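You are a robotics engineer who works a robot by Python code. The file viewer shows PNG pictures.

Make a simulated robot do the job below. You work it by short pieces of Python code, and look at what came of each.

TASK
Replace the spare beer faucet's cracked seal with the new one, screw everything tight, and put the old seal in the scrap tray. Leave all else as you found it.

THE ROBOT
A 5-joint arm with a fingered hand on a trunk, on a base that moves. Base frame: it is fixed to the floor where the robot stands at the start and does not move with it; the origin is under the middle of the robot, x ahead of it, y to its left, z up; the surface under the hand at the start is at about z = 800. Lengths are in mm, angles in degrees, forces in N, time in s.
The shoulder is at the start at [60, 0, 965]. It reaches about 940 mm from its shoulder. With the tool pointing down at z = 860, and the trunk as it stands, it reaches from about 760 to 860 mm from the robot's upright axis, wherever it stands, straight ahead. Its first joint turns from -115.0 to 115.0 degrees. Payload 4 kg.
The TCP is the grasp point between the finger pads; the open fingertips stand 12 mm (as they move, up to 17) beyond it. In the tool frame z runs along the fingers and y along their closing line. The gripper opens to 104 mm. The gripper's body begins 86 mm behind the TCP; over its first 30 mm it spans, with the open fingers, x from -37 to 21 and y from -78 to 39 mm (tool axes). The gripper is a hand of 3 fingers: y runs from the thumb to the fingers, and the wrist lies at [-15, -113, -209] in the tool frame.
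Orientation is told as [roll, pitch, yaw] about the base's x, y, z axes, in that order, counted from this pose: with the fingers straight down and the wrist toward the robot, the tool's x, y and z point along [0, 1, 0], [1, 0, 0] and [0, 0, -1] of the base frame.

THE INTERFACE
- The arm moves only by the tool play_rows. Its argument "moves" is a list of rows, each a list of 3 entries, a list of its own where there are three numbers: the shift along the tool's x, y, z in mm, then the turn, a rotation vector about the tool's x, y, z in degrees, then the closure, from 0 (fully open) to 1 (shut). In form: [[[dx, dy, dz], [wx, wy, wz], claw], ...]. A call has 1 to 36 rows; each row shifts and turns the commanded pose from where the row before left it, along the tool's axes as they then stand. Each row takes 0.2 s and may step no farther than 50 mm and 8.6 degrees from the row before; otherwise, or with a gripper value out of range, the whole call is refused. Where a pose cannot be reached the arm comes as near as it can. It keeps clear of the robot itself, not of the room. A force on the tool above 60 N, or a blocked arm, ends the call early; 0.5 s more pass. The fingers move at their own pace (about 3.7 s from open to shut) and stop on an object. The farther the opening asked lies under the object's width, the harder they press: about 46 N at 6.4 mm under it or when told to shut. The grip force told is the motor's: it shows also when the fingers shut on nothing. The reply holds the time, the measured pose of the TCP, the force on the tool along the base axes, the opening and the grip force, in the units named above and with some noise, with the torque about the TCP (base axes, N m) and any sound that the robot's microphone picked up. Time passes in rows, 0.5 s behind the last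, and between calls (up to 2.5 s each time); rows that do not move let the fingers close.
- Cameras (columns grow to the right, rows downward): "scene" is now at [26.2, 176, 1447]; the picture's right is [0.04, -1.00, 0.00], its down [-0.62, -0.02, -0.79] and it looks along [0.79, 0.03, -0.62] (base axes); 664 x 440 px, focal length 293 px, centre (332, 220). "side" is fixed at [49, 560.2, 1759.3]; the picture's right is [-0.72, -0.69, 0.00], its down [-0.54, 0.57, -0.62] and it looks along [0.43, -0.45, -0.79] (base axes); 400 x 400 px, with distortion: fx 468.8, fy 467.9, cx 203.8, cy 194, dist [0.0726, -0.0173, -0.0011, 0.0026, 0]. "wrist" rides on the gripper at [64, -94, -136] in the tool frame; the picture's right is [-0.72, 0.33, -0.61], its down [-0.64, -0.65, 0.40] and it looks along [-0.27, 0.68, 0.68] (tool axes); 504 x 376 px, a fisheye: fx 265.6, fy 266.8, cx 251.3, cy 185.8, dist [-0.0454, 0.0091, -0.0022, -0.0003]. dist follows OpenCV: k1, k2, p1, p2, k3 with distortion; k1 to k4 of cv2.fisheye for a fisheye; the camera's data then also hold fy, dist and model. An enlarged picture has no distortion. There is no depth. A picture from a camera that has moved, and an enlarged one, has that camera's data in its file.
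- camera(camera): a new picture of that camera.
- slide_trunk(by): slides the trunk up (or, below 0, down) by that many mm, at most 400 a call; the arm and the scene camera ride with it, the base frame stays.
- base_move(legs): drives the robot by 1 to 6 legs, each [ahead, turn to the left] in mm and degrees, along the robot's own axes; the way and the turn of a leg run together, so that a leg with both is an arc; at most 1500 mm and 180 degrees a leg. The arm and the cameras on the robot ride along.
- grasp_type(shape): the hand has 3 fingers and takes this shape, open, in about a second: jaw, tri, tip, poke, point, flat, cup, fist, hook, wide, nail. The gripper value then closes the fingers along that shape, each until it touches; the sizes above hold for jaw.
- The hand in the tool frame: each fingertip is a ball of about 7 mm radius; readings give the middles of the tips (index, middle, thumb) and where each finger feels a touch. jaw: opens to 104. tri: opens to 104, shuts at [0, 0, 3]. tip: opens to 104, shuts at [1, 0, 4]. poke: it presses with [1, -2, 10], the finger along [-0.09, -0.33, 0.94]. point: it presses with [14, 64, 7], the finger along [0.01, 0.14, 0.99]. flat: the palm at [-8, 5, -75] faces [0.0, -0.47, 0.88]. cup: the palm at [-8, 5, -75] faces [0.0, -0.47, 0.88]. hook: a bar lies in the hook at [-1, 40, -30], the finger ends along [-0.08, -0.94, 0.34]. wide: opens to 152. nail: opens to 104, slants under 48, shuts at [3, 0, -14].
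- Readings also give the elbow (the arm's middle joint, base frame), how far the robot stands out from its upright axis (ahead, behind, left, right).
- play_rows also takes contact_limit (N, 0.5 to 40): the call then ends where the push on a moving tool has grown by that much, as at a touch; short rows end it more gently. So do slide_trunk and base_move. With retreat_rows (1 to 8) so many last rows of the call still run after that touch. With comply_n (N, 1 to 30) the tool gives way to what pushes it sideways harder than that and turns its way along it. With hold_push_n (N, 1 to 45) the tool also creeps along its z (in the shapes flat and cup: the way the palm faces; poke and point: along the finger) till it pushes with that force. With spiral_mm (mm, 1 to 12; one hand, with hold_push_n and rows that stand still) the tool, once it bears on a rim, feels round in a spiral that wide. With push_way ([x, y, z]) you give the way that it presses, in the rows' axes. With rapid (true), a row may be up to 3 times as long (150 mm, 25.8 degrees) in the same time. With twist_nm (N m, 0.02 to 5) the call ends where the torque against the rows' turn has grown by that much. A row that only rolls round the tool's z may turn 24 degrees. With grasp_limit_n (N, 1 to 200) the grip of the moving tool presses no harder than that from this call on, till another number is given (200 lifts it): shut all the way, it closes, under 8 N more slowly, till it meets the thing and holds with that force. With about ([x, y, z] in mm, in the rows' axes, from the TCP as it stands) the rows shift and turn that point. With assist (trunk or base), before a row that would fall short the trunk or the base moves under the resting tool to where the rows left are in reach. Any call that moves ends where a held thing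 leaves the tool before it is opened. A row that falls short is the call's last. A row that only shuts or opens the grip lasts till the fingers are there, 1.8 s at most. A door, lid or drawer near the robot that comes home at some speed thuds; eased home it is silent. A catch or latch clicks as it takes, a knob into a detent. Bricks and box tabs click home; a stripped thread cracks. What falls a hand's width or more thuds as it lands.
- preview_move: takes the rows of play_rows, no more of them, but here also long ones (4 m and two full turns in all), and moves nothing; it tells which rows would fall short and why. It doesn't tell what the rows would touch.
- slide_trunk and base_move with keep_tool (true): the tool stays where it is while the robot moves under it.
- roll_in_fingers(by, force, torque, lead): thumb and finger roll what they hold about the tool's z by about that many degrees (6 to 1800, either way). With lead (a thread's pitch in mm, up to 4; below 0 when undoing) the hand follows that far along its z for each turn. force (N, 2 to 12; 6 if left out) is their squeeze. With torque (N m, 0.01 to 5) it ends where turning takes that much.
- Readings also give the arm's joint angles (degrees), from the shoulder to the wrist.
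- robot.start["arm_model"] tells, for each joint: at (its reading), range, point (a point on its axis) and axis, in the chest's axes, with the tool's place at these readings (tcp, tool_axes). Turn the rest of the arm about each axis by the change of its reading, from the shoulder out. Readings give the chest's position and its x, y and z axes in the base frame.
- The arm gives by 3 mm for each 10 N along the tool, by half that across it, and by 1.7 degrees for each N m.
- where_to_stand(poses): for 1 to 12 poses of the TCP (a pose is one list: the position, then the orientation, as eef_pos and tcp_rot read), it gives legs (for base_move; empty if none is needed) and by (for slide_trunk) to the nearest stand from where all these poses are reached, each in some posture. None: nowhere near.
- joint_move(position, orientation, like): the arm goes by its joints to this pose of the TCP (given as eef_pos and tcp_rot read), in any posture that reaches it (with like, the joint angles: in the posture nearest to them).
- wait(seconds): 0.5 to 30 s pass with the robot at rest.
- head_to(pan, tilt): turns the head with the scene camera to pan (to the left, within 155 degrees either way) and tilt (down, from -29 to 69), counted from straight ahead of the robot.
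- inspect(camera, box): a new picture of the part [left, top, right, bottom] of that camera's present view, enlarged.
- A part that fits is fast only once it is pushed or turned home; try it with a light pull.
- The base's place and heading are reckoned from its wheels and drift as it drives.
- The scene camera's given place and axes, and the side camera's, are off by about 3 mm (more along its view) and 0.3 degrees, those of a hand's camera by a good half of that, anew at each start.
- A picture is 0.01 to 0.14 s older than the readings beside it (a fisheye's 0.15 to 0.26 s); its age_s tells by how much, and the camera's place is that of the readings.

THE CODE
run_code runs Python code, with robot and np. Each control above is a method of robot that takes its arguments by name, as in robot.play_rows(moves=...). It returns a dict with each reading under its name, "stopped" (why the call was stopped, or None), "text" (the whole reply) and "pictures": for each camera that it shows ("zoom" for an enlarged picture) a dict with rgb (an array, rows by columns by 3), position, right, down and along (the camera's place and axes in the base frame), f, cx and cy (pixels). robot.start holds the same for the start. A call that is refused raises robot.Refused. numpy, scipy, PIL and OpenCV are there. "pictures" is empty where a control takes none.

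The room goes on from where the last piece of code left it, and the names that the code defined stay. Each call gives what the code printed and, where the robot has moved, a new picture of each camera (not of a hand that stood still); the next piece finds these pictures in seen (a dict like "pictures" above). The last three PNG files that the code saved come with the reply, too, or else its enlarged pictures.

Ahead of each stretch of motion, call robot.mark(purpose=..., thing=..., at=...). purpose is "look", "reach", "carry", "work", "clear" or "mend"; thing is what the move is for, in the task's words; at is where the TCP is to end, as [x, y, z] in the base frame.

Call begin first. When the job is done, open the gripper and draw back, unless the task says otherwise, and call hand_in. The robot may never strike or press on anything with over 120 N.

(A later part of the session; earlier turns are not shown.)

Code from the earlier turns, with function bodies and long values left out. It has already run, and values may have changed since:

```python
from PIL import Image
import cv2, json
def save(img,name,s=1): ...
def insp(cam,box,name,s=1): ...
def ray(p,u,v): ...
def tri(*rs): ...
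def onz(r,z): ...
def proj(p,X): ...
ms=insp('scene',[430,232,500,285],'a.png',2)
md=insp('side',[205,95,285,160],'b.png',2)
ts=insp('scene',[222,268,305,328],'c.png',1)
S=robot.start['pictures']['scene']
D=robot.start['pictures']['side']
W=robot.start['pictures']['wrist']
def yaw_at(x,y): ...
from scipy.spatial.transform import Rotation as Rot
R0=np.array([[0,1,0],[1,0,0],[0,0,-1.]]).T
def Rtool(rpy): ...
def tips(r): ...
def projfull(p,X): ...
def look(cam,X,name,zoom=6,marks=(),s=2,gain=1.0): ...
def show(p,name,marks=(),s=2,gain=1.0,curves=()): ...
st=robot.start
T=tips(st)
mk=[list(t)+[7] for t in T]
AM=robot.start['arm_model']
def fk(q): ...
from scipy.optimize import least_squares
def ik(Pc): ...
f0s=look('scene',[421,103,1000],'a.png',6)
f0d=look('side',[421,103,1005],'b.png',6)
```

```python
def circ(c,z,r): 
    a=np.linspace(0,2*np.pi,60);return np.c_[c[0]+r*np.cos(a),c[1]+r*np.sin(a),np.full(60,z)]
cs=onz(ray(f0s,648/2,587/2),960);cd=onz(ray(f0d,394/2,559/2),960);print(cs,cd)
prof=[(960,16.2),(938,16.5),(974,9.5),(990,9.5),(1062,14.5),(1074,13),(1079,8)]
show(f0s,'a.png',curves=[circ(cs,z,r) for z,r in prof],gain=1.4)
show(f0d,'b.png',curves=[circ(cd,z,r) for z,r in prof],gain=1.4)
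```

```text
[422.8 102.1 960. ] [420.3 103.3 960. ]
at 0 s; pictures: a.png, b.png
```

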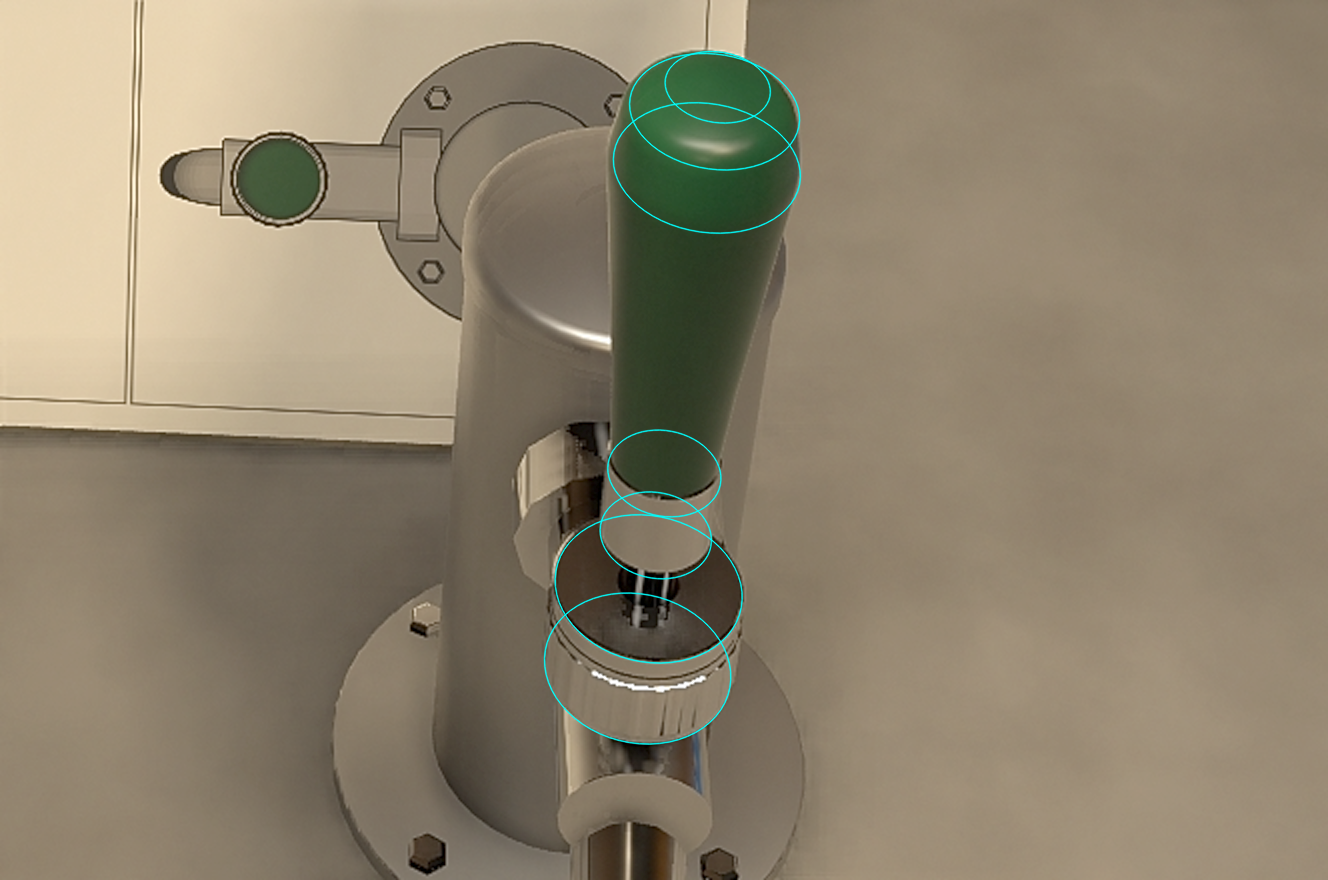

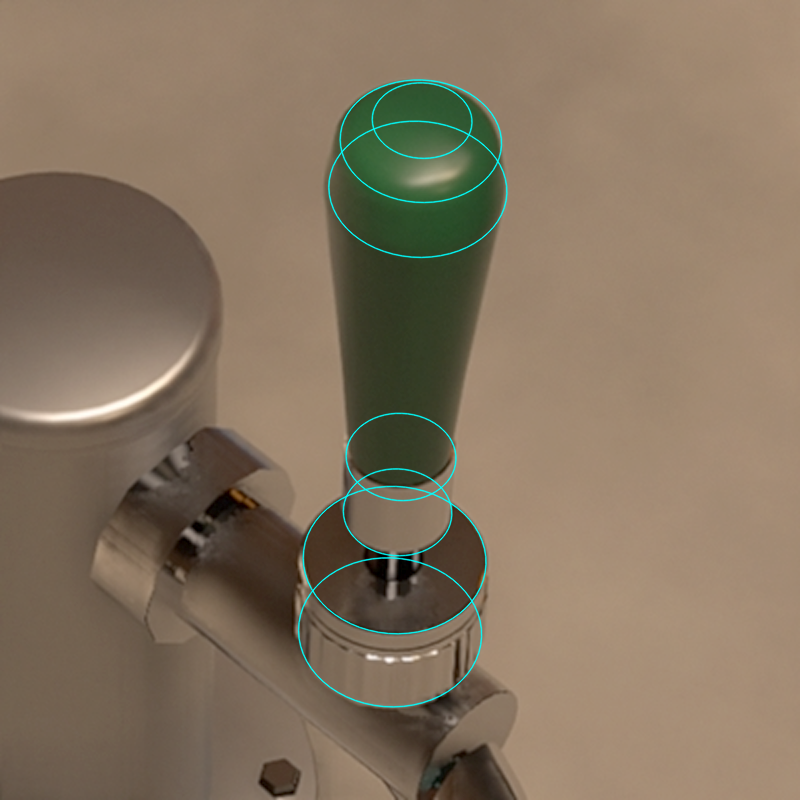

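```python
last=robot.start
KEYS=['time','stopped','eef_pos','tcp_rot','ft_force','wrist_torque','grip_width','finger_force','fingertips']
SKIP={'text','pictures','elbow','trunk travel left (down, up)','stands out','chest axes','head pan, tilt','shape','robot x, y, heading'}
def rep(r):
    global last
    last=r
    print('; '.join(f"{k}: {v}" for k,v in r.items() if k not in SKIP and v is not None))
    return r
def yaw_for(P):
    ch=np.array(last['chest position']);A=np.array(last['chest axes'])
    sh=ch+60*A[0];d=np.array(P[:2])-sh[:2];r=np.linalg.norm(d)
    return np.degrees(np.arctan2(d[1],d[0])-np.arcsin(15.1/r))
def rows_for(poses,claws,start=None):
    p=np.array(last['eef_pos'],float) if start is None else np.array(start[0],float)
    R=Rtool(last['tcp_rot']) if start is None else start[1]
    rows=[]
    for (P,Rn),c in zip(poses,claws):
        rows.append([(R.T@(P-p)).round(3).tolist(),np.degrees(Rot.from_matrix(R.T@Rn).as_rotvec()).round(3).tolist(),float(c)])
        p,R=np.array(P),Rn
    return rows
def path(wps,step=30,blend=25,nmin=2):
    W=[np.array(last['eef_pos'],float)]+[np.array(w,float) for w in wps]
    pts=[W[0]]
    for i in range(1,len(W)-1):
        a,b=W[i-1]-W[i],W[i+1]-W[i];la,lb=np.linalg.norm(a),np.linalg.norm(b)
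        A=W[i]+a/la*min(blend,la/2);B=W[i]+b/lb*min(blend*2,lb/2)
        for t in np.linspace(0,1,12): pts.append((1-t)**2*A+2*t*(1-t)*W[i]+t*t*B)
    pts.append(W[-1]);pts=np.array(pts)
    s=np.r_[0,np.cumsum(np.linalg.norm(np.diff(pts,axis=0),axis=1))]
    n=max(nmin,int(np.ceil(s[-1]*1.5/step)))
    t=np.arange(1,n+1)/n;ss=s[-1]*(3*t*t-2*t**3)
    return np.c_[[np.interp(ss,s,pts[:,k]) for k in range(3)]].T
def go(wps,claw,step=30,blend=25,hold=0,preview=False,**kw):
    P=path(wps,step,blend)
    poses=[(p,Rtool([0,0,yaw_for(p)])) for p in P]
    rows=rows_for(poses,[claw]*len(P))+[[[0,0,0],[0,0,0],float(claw)]]*hold
    if preview:
        print(len(rows),robot.preview_move(moves=rows)['text']);return P
    return rep(robot.play_rows(moves=rows,**kw))
robot.mark(purpose='reach',thing='faucet handle',at=[421,103,1060])
r=rep(robot.base_move(legs=[[-60,0]]));print(r['text'])
r=rep(robot.grasp_type(shape='tip'))
go([[421,103.5,1135],[421,103.5,1100]],0.45,preview=True)
```

```text
time: 1.0; eef_pos: [601.5, 22.5, 1152.7]; tcp_rot: [0.3, 0.2, 0.2]; ft_force: [0.2, 0.1, -0.9]; wrist_torque: [0.02, 0.01, 0.0]; grip_width: 103.6; finger_force: 0.0; fingertips: [[5.7, 58.1, 3.3], [-10.8, 59.4, 3.9], [0.1, -59.1, 1.6]]; joint angles: [-0.7, 18.1, 0.0, 63.8, 0.0, 61.1, 0.6]; chest position: [-58.3, -0.7, 964.5]
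time: 1.0
eef_pos: [601.5, 22.5, 1152.7]
tcp_rot: [0.3, 0.2, 0.2]
ft_force: [0.2, 0.1, -0.9]
wrist_torque: [0.02, 0.01, 0.0]
grip_width: 103.6
finger_force: 0.0
shape: jaw
fingertips: [[5.7, 58.1, 3.3], [-10.8, 59.4, 3.9], [0.1, -59.1, 1.6]]
joint angles: [-0.7, 18.1, 0.0, 63.8, 0.0, 61.1, 0.6]
elbow: [140.0, 2.3, 1276.2]
trunk travel left (down, up): [-478.0, 512.0]
robot x, y, heading: [-61.7, 0.7, 0.1]
stands out: [737.0, 286.0, 326.0, 326.0]
chest position: [-58.3, -0.7, 964.5]
chest axes: [[1.0, -0.0002, -0.001], [0.0002, 1.0, -0.0001], [0.001, 0.0001, 1.0]]
head pan, tilt: [2.0, 38.2]
time: 1.9; eef_pos: [600.5, 23.4, 1154.2]; tcp_rot: [0.3, 0.1, 0.2]; ft_force: [-0.5, 0.1, 0.0]; wrist_torque: [0.0, 0.01, -0.01]; grip_width: 103.0; finger_force: 0.0; fingertips: [[1.3, 57.9, 2.8], [-9.1, -3.2, -42.8], [0.1, -59.1, 1.6]]; joint angles: [-0.7, 18.1, 0.0, 63.8, 0.0, 61.2, 0.6]; chest position: [-59.8, -0.1, 964.3]
12 every row is in reach
fingertips at the last pose, as now bent (base frame): [[477.0, 116.0, 1096.0], [419.0, 93.0, 1142.0], [363.0, 91.0, 1097.0]]
at 2 s; pictures: scene, wrist, side
```

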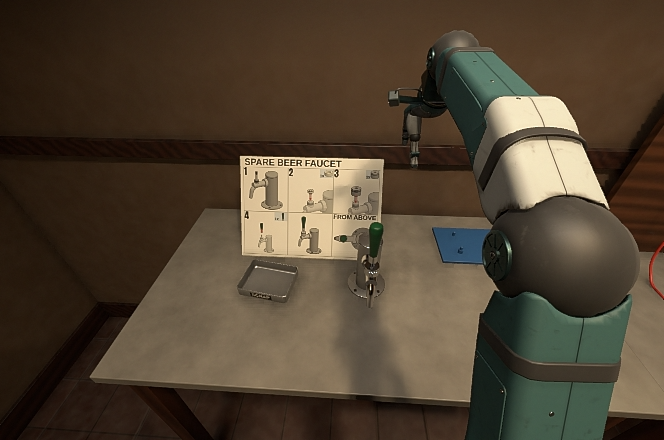

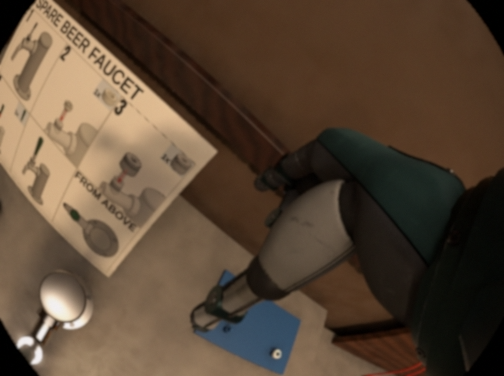

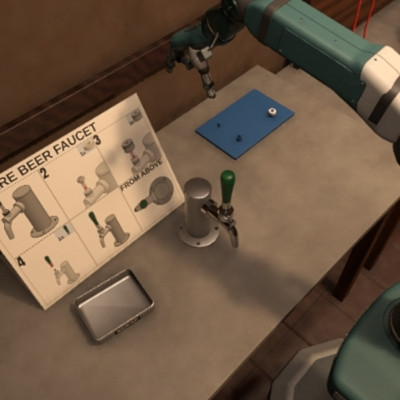

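```python
rs=[robot.camera(camera='side') for i in range(4)]
print(rs[0].keys()); print([r.get('eef_pos') for r in rs],[r.get('time') for r in rs])
f1s=look('scene',[421,103,1000],'t.png',6)
m1s=look('scene',[670,-198,815],'t.png',6)
w1f=look('wrist',[480,103,900],'t.png',4)
w1m=look('wrist',[630,-270,815],'t.png',3)
r=go([[421,103.5,1135],[421,103.5,1095]],0.5)
T=tips(r);mk=[list(t)+[7] for t in T]+[[421,103.3,1080],[421,103.3,960]]
a1=look('scene',[421,103,1070],'a.png',5,mk,gain=1.5)
b1=look('side',[421,103,1060],'b.png',5,mk,gain=1.5)
c1=look('wrist',[421,103,1040],'c.png',2.2,mk,gain=1.5)
```

```text
dict_keys(['stopped', 'text', 'taken', 'pictures'])
[None, None, None, None] [None, None, None, None]
time: 4.8; eef_pos: [421.4, 103.0, 1094.3]; tcp_rot: [0.1, -0.2, 11.7]; ft_force: [0.1, 0.2, -0.3]; wrist_torque: [0.0, -0.01, -0.01]; grip_width: 51.5; finger_force: 0.0; fingertips: [[-0.8, 33.4, 4.1], [-8.7, -4.0, -46.4], [0.1, -33.8, 3.8]]; joint angles: [-11.8, -12.7, 0.0, 108.8, 0.0, 46.7, 0.1]; joints allow a turn about the tool's z of: [0.0, 0.0]; chest position: [-59.9, -0.1, 964.3]
at 5 s; pictures: scene, wrist, side, a.png, b.png, c.png
```

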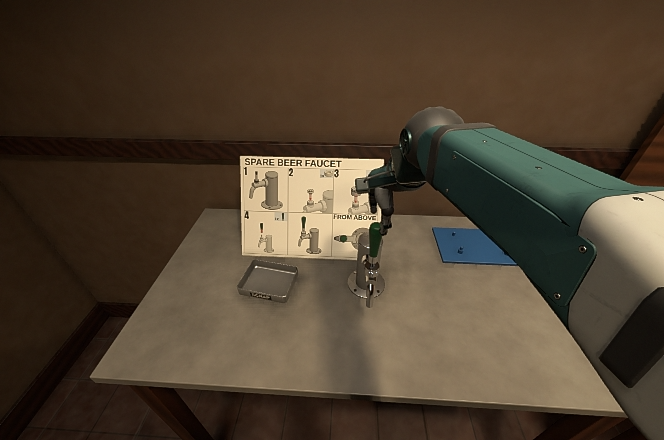

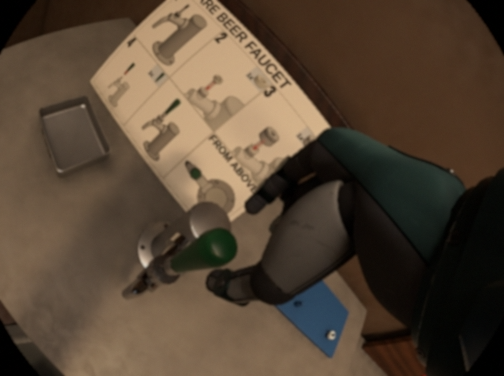

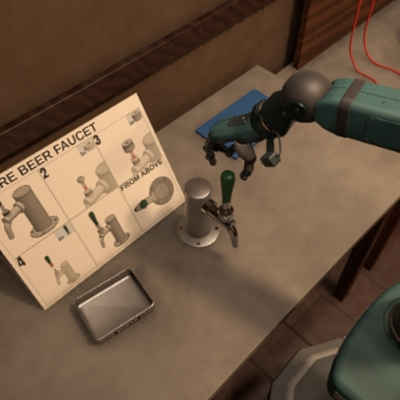

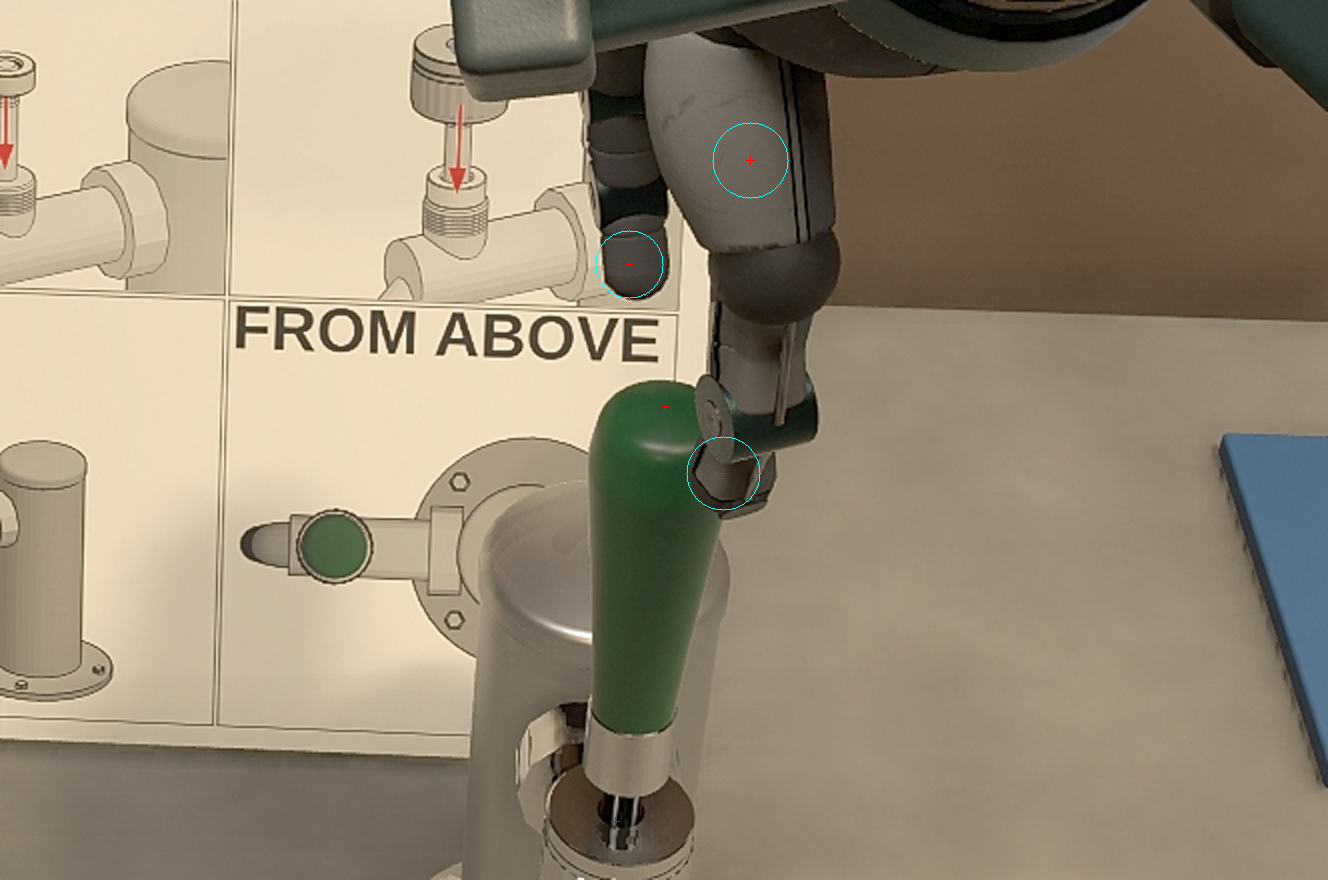

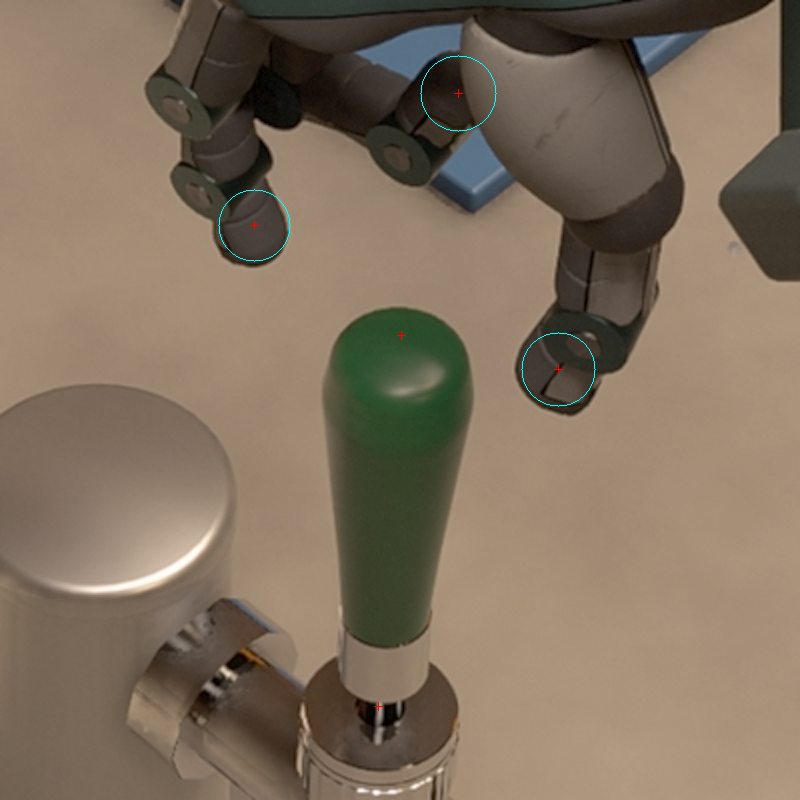

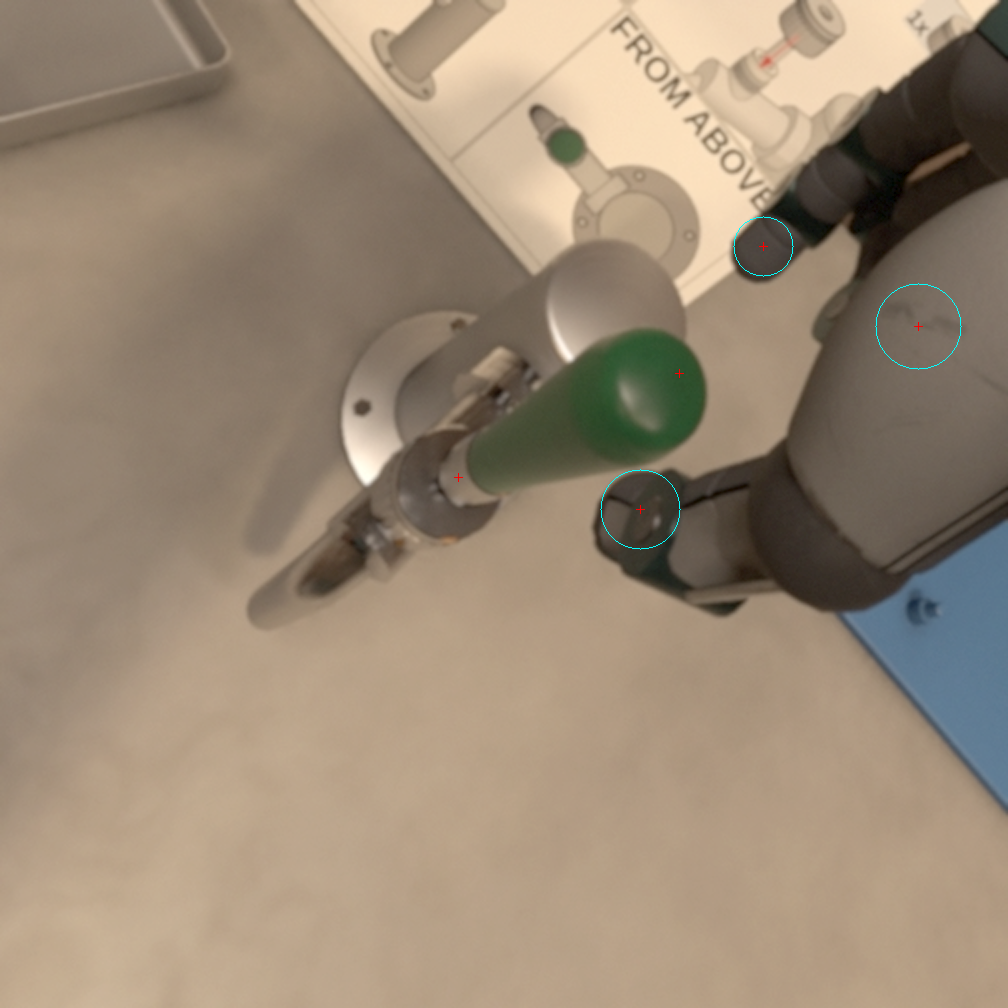

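```python
print('widest',tri(ray(a1,(660-7)/2,(468-2)/2),ray(b1,(398+3)/2,(394-4)/2)))
print('bonnet',tri(ray(a1,(621-6)/2,(811-2)/2),ray(b1,(380+3)/2,(709-4)/2)))
print('bonnet3',tri(ray(a1,(621-6)/2,(811-2)/2),ray(b1,(380+3)/2,(709-4)/2),ray(c1,(450+4)/2,(485-5)/2)))
prof=[(960,16.2),(938,16.5),(975.5,9.5),(994,9.5),(1063,14.7),(1074,13),(1079,8)]
def shifted(p,du,dv):
    q=dict(p);q['cx']=p['cx']+du/2;q['cy']=p['cy']+dv/2;return q
C=[420.3,104.3]
show(shifted(a1,7,2),'a.png',mk,curves=[circ(C,z,r) for z,r in prof],gain=1.4)
show(shifted(b1,-3,4),'b.png',mk,curves=[circ(C,z,r) for z,r in prof],gain=1.4)
show(shifted(c1,-3,6),'c.png',mk,curves=[circ(C,z,r) for z,r in prof],gain=1.4)
```

```text
widest (array([ 419.2,  104.5, 1065.9]), [0.1, 0.1])
bonnet (array([418.8, 104.4, 965. ]), [0.9, 0.9])
bonnet3 (array([418.1, 104.5, 965.6]), [1.1, 0.9, 0.6])
at 5 s; pictures: a.png, b.png, c.png
```

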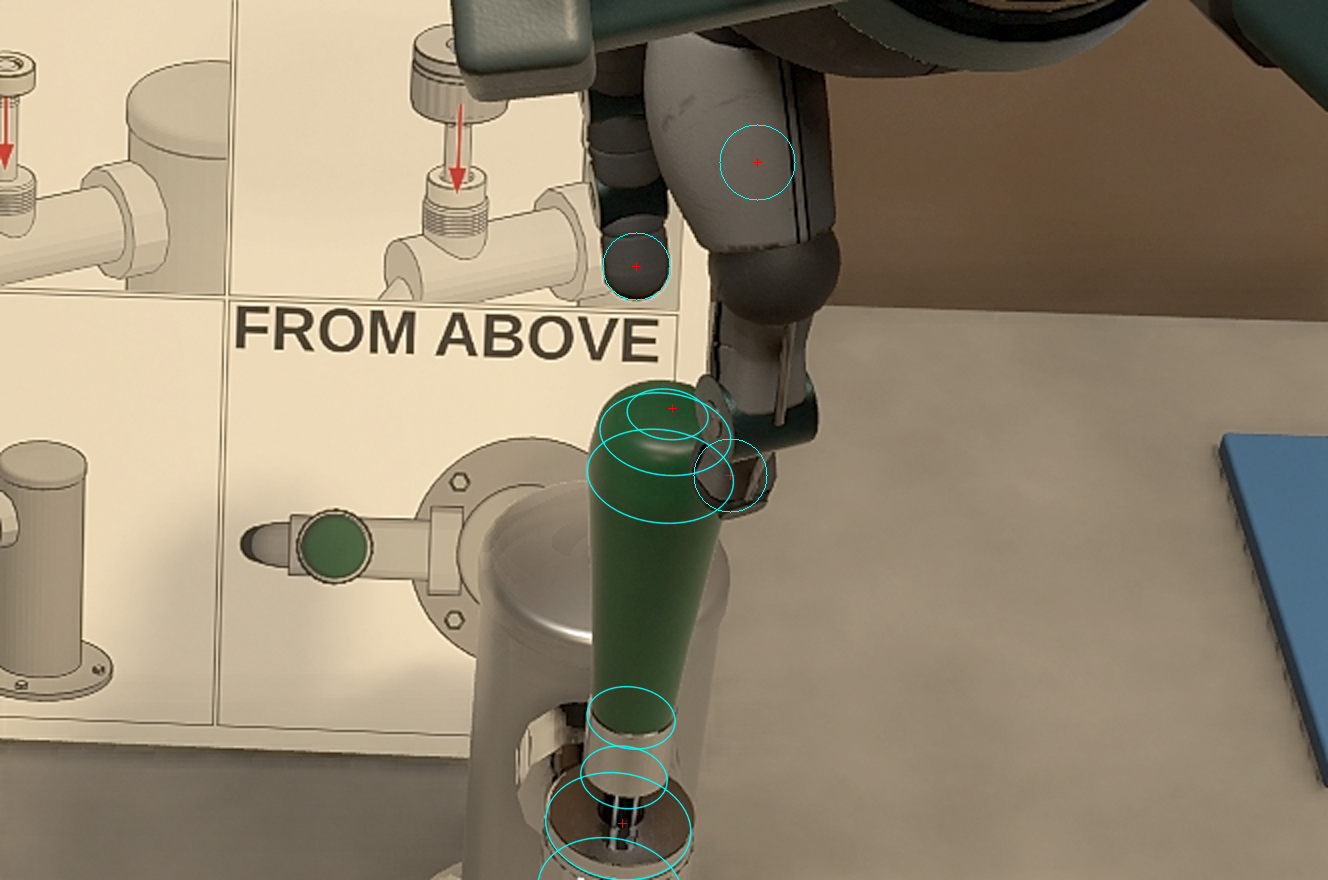

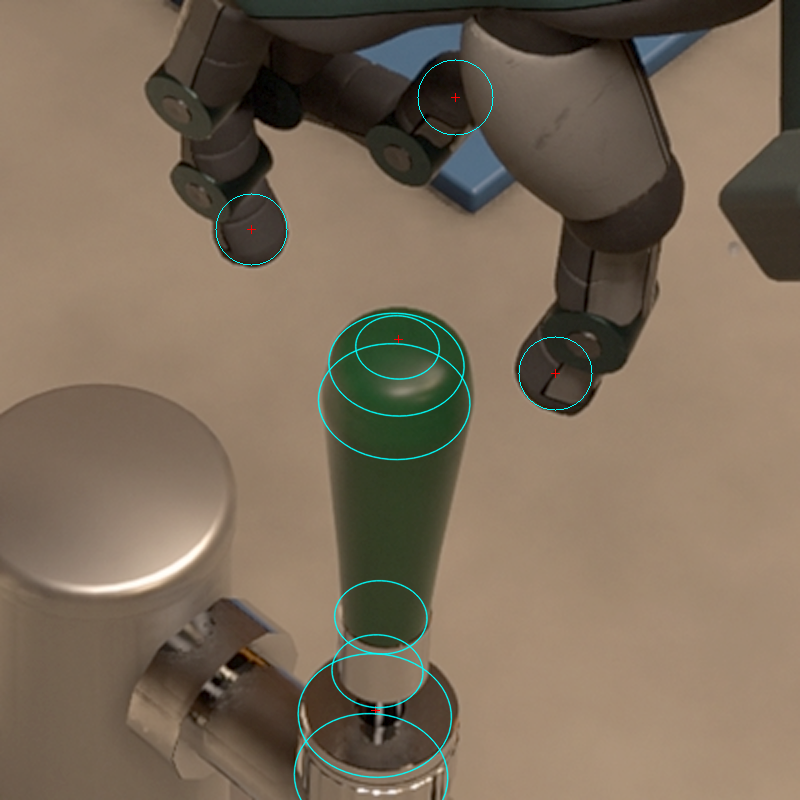

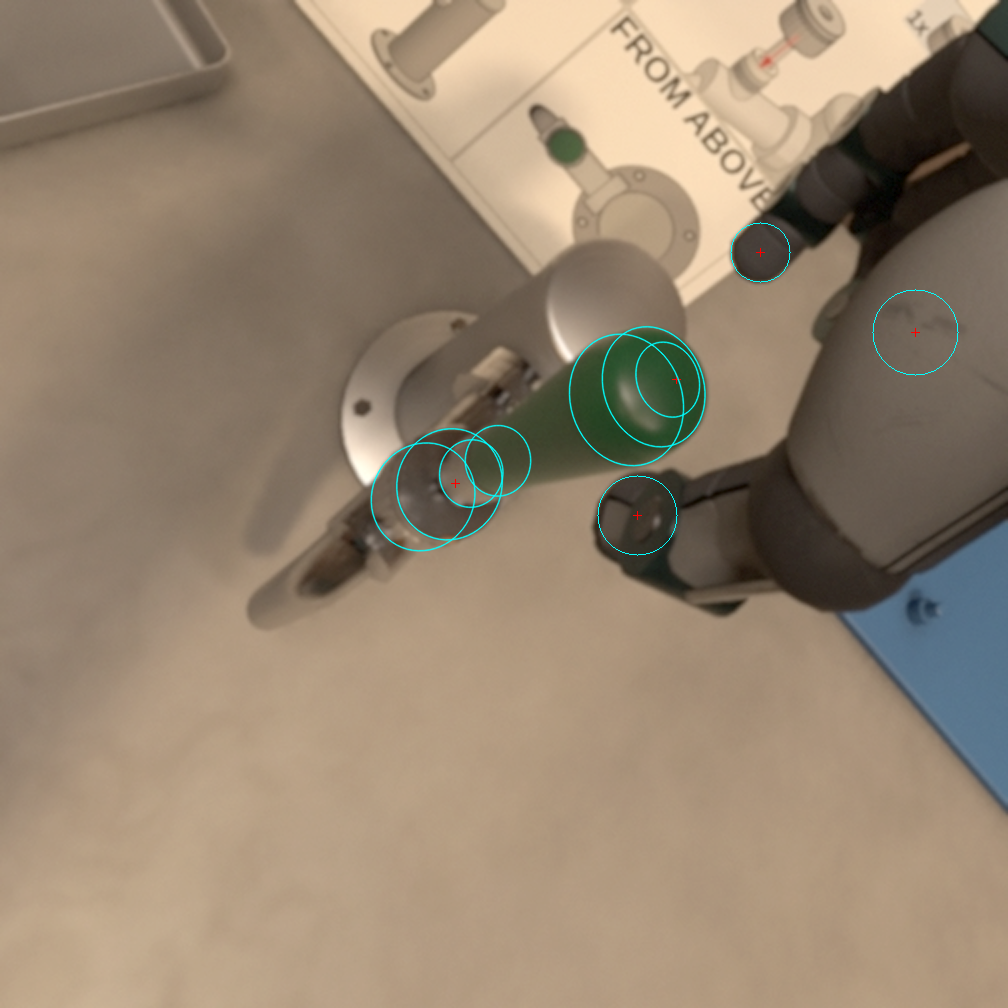

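```python
r=go([[419.3,104.8,1064]],0.62,step=12)
r=rep(robot.play_rows(moves=[[[0,0,0],[0,0,0],1.0]]*3,grasp_limit_n=8))
print(r['text'])
T=tips(r);mk=[list(t)+[7] for t in T]
a2=look('scene',[421,103,1040],'a.png',6,mk,gain=1.5)
b2=look('side',[421,103,1040],'b.png',6,mk,gain=1.5)
c2=look('wrist',[421,103,1050],'c.png',3,mk,gain=1.5)
```

```text
time: 6.1; eef_pos: [418.8, 103.8, 1064.6]; tcp_rot: [-0.1, 0.1, 12.1]; ft_force: [0.3, 0.5, 0.1]; wrist_torque: [-0.01, -0.03, 0.0]; grip_width: 39.6; finger_force: 0.1; fingertips: [[-0.5, 28.0, 4.9], [-8.7, -4.0, -46.4], [-0.8, -27.6, 2.6]]; joint angles: [-11.9, -12.5, 0.0, 113.4, 0.0, 42.2, -0.2]; joints allow a turn about the tool's z of: [0.0, 0.0]; chest position: [-59.9, -0.1, 964.3]
time: 8.0; eef_pos: [418.9, 103.9, 1064.5]; tcp_rot: [-0.1, 0.1, 12.1]; ft_force: [-0.3, 0.1, -0.6]; mean force: [0.31, -0.07, -0.05]; wrist_torque: [-0.03, -0.01, 0.0]; grip_width: 23.5; finger_force: 8.1; fingertips: [[-0.2, 18.5, 4.6], [-8.2, -2.9, -54.7], [-0.3, -20.3, 2.2]]; touch: [[0.3, 13.7, 3.7], None, [1.0, -14.3, 2.3]]; joint angles: [-11.9, -12.4, 0.0, 113.4, 0.0, 42.3, -0.2]; joints allow a turn about the tool's z of: [0.0, 0.0]; chest position: [-59.8, -0.1, 964.3]
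time: 8.0
eef_pos: [418.9, 103.9, 1064.5]
tcp_rot: [-0.1, 0.1, 12.1]
ft_force: [-0.3, 0.1, -0.6]
mean force: [0.31, -0.07, -0.05]
wrist_torque: [-0.03, -0.01, 0.0]
grip_width: 23.5
finger_force: 8.1
shape: tip
fingertips: [[-0.2, 18.5, 4.6], [-8.2, -2.9, -54.7], [-0.3, -20.3, 2.2]]
touch: [[0.3, 13.7, 3.7], -, [1.0, -14.3, 2.3]]
joint angles: [-11.9, -12.4, 0.0, 113.4, 0.0, 42.3, -0.2]
elbow: [-34.4, -5.3, 1304.3]
joints allow a turn about the tool's z of: [0.0, 0.0]
trunk travel left (down, up): [-478.0, 512.0]
robot x, y, heading: [-61.7, 0.7, 0.1]
stands out: [525.0, 286.0, 326.0, 326.0]
chest position: [-59.8, -0.1, 964.3]
chest axes: [[1.0, -0.0001, -0.0001], [0.0001, 1.0, -0.0001], [0.0001, 0.0001, 1.0]]
head pan, tilt: [2.0, 38.2]
at 8 s; pictures: scene, wrist, side, a.png, b.png, c.png
```

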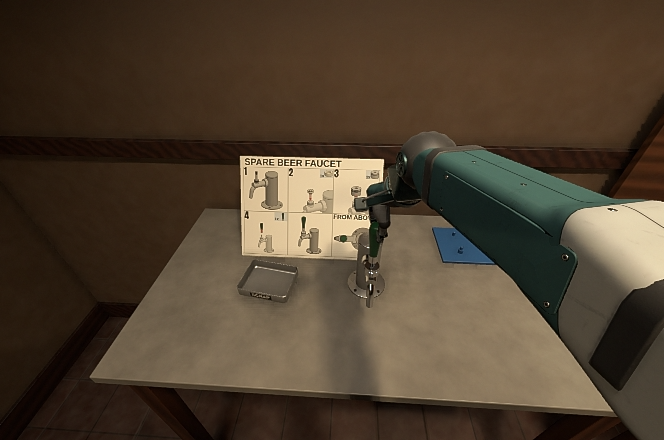

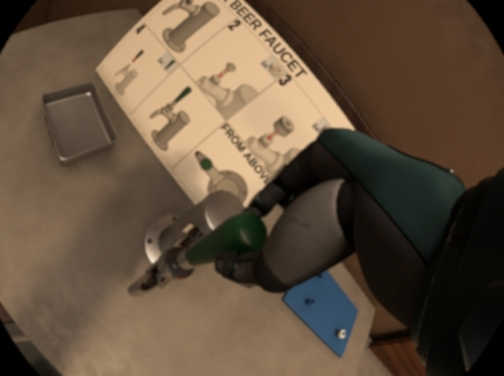

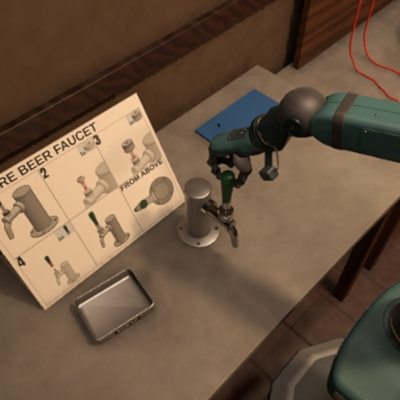

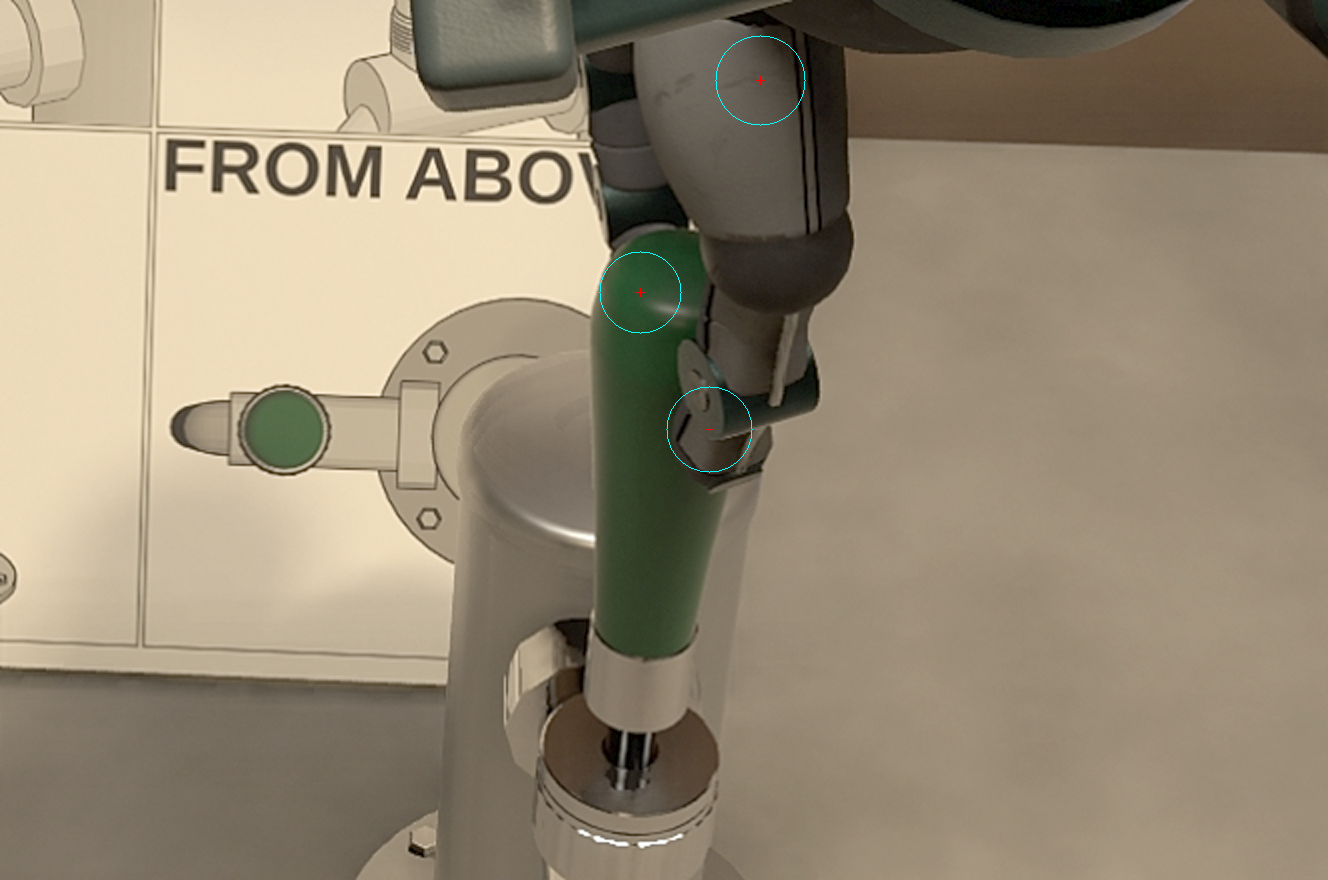

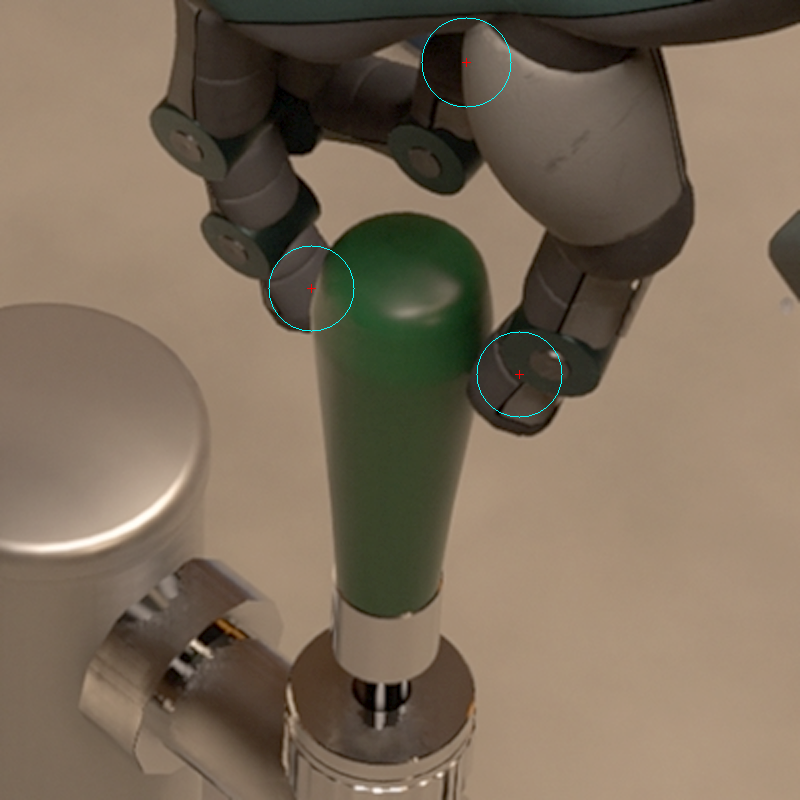

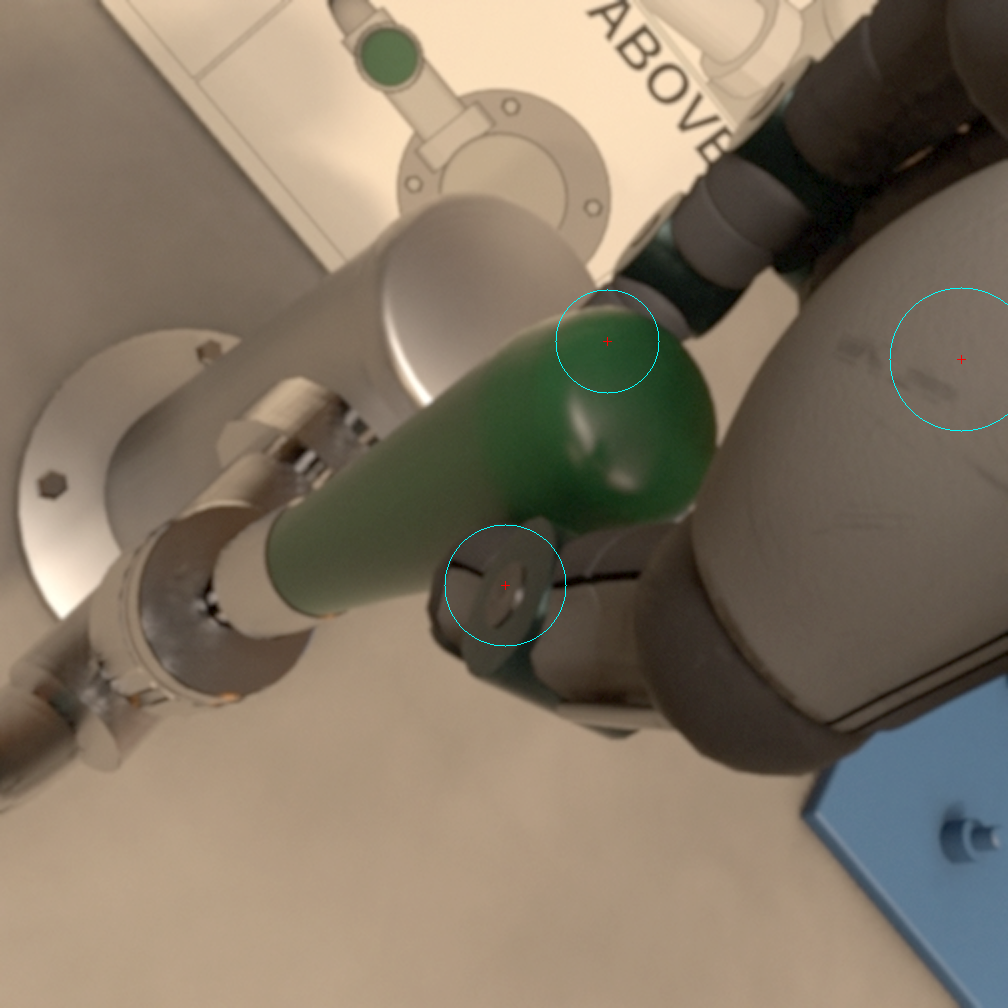

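```python
robot.mark(purpose='work',thing='faucet handle (unscrew)',at=[419,104,1075])
r=rep(robot.roll_in_fingers(by=-360,force=10,lead=-1.5))
print(r['text'])
T=tips(r);mk=[list(t)+[7] for t in T]
a3=look('scene',[421,103,1040],'a.png',6,mk,gain=1.5)
b3=look('side',[421,103,1040],'b.png',6,mk,gain=1.5)
```

```text
stopped: the wrist has no room to roll; time: 9.2; eef_pos: [419.0, 104.0, 1064.4]; tcp_rot: [-0.1, 0.1, 12.1]; ft_force: [0.3, -0.4, 0.2]; mean force: [0.65, -0.05, -0.02]; wrist_torque: [0.02, -0.01, 0.0]; grip_width: 23.0; finger_force: 9.6; fingertips: [[-0.2, 18.5, 4.6], [-9.3, -1.4, -59.0], [-0.3, -20.3, 2.2]]; touch: [[-0.1, 13.7, 4.2], None, [0.7, -15.6, 1.7]]; joint angles: [-11.9, -12.4, 0.0, 113.4, 0.0, 42.2, -0.2]; chest position: [-59.8, -0.1, 964.3]; fingers rolled: 0.0; strokes: 0
time: 9.2
eef_pos: [419.0, 104.0, 1064.4]
tcp_rot: [-0.1, 0.1, 12.1]
ft_force: [0.3, -0.4, 0.2]
mean force: [0.65, -0.05, -0.02]
wrist_torque: [0.02, -0.01, 0.0]
grip_width: 23.0
finger_force: 9.6
shape: tip
fingertips: [[-0.2, 18.5, 4.6], [-9.3, -1.4, -59.0], [-0.3, -20.3, 2.2]]
touch: [[-0.1, 13.7, 4.2], -, [0.7, -15.6, 1.7]]
joint angles: [-11.9, -12.4, 0.0, 113.4, 0.0, 42.2, -0.2]
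elbow: [-34.4, -5.3, 1304.3]
trunk travel left (down, up): [-478.0, 512.0]
robot x, y, heading: [-61.7, 0.7, 0.1]
stands out: [525.0, 286.0, 326.0, 326.0]
chest position: [-59.8, -0.1, 964.3]
chest axes: [[1.0, -0.0001, -0.0001], [0.0001, 1.0, -0.0001], [0.0001, 0.0001, 1.0]]
head pan, tilt: [2.0, 38.2]
fingers rolled: 0.0
strokes: 0
stopped: the wrist has no room to roll
at 9 s; pictures: scene, wrist, side, a.png, b.png
```

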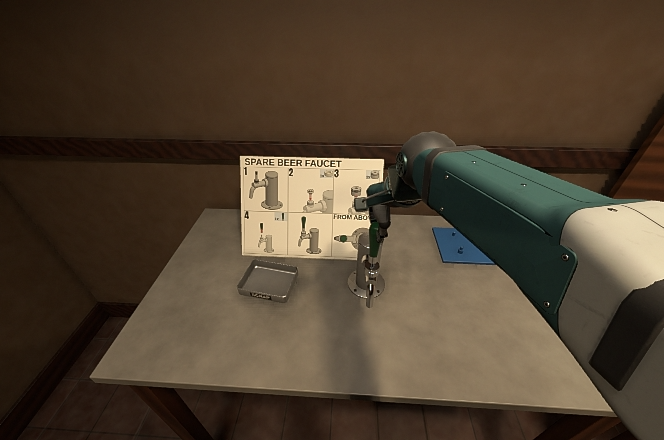

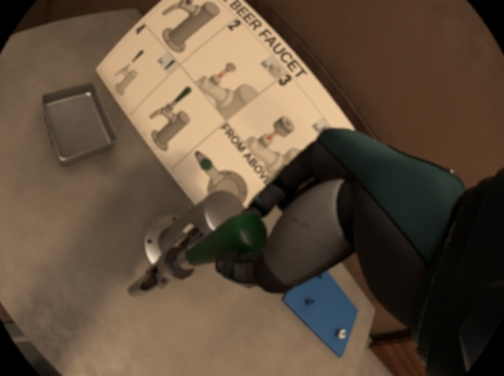

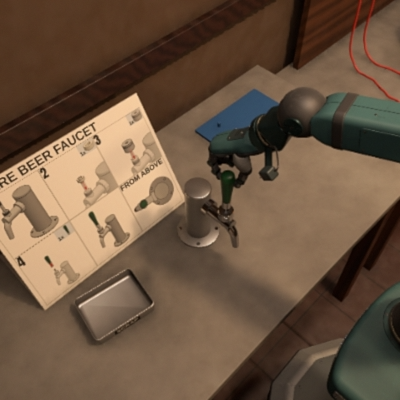

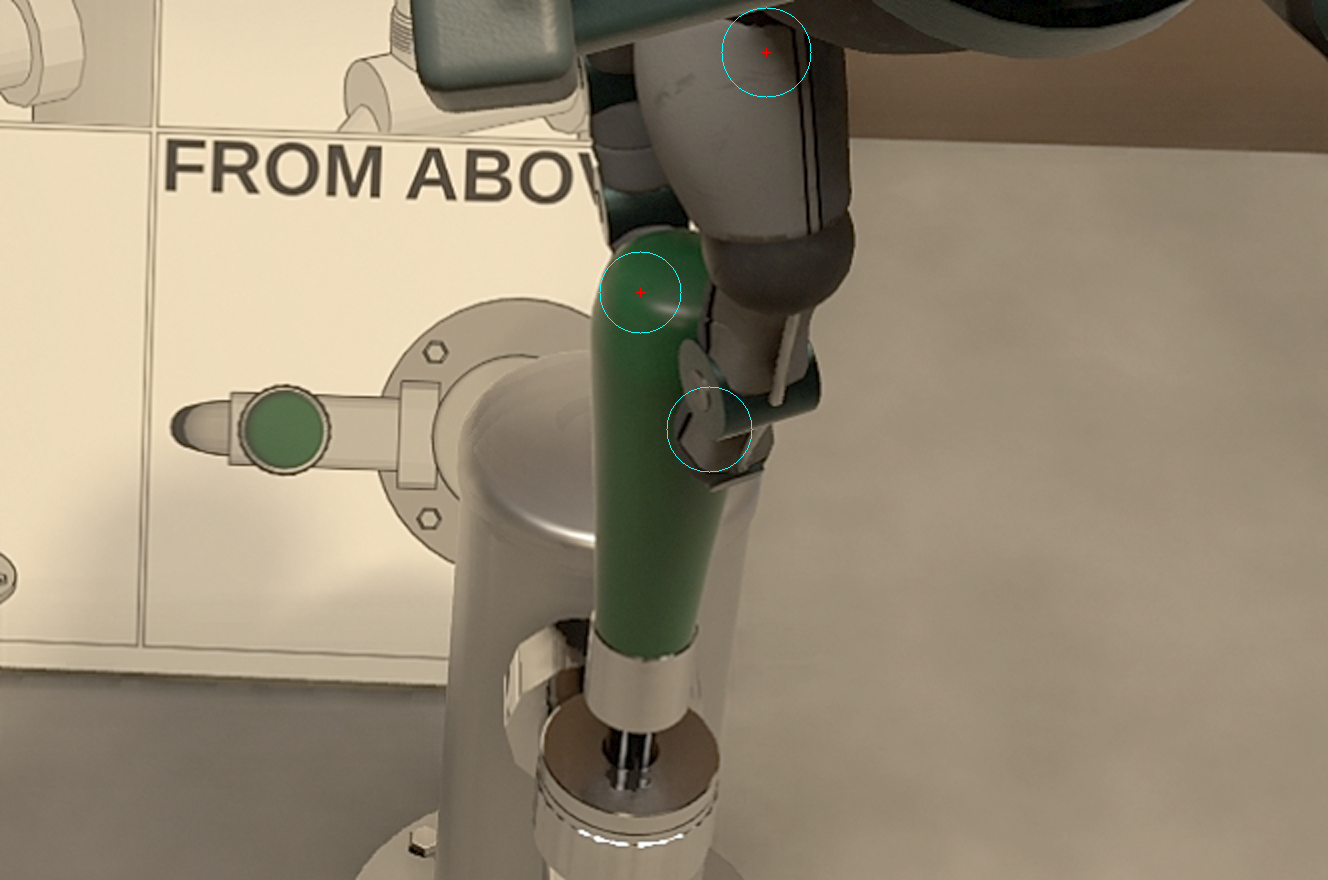

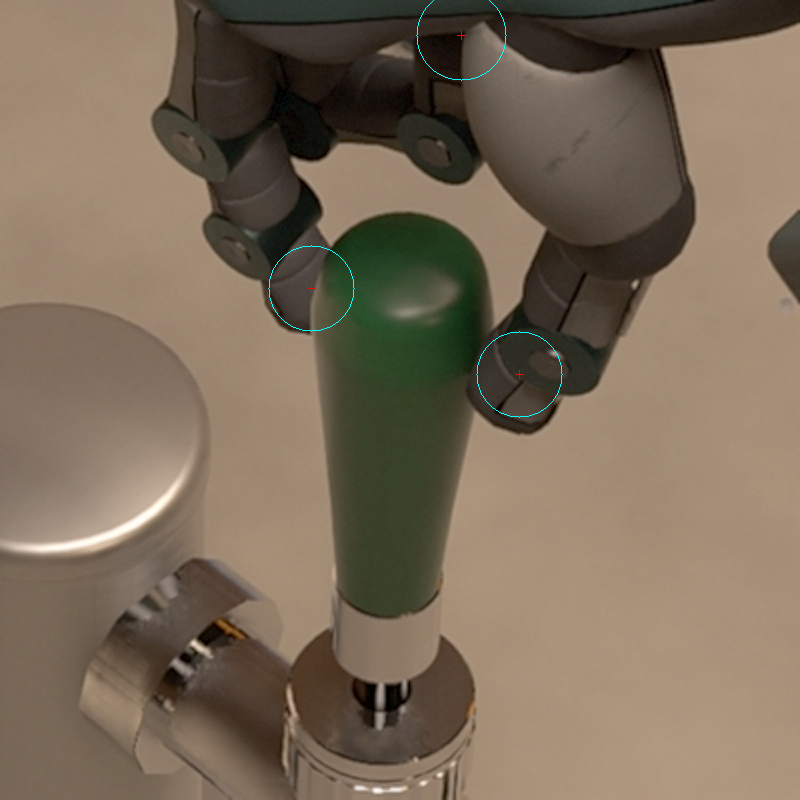

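```python
try:
    r=rep(robot.roll_in_fingers(by=-90,force=10))
    print(r['text'][-300:])
except robot.Refused as e: print('refused',e)
T=tips(r);mk=[list(t)+[7] for t in T]
a3=look('scene',[421,103,1040],'a.png',6,mk,gain=1.5)
```

```text
stopped: it turns too hard, or the strokes slip, at about 0.20 N m; time: 14.2; eef_pos: [419.3, 103.1, 1063.3]; tcp_rot: [-0.1, 0.1, 12.1]; ft_force: [-1.2, 0.4, -0.1]; wrist_torque: [0.0, 0.0, -0.02]; grip_width: 27.1; finger_force: 0.1; fingertips: [[7.1, 21.1, 4.0], [-9.1, -3.2, -51.0], [-8.1, -22.6, 2.8]]; joint angles: [-11.9, -12.5, 0.0, 113.5, 0.0, 42.2, -0.2]; chest position: [-59.9, -0.1, 964.3]; fingers rolled: -68.0; strokes: 2
-61.7, 0.7, 0.1]
stands out: [524.0, 286.0, 326.0, 326.0]
chest position: [-59.9, -0.1, 964.3]
chest axes: [[1.0, 0.0001, 0.0], [-0.0001, 1.0, -0.0001], [0.0, 0.0001, 1.0]]
head pan, tilt: [2.0, 38.2]
fingers rolled: -68.0
strokes: 2
stopped: it turns too hard, or the strokes slip, at about 0.20 N m
at 14 s; pictures: scene, wrist, side, a.png
```

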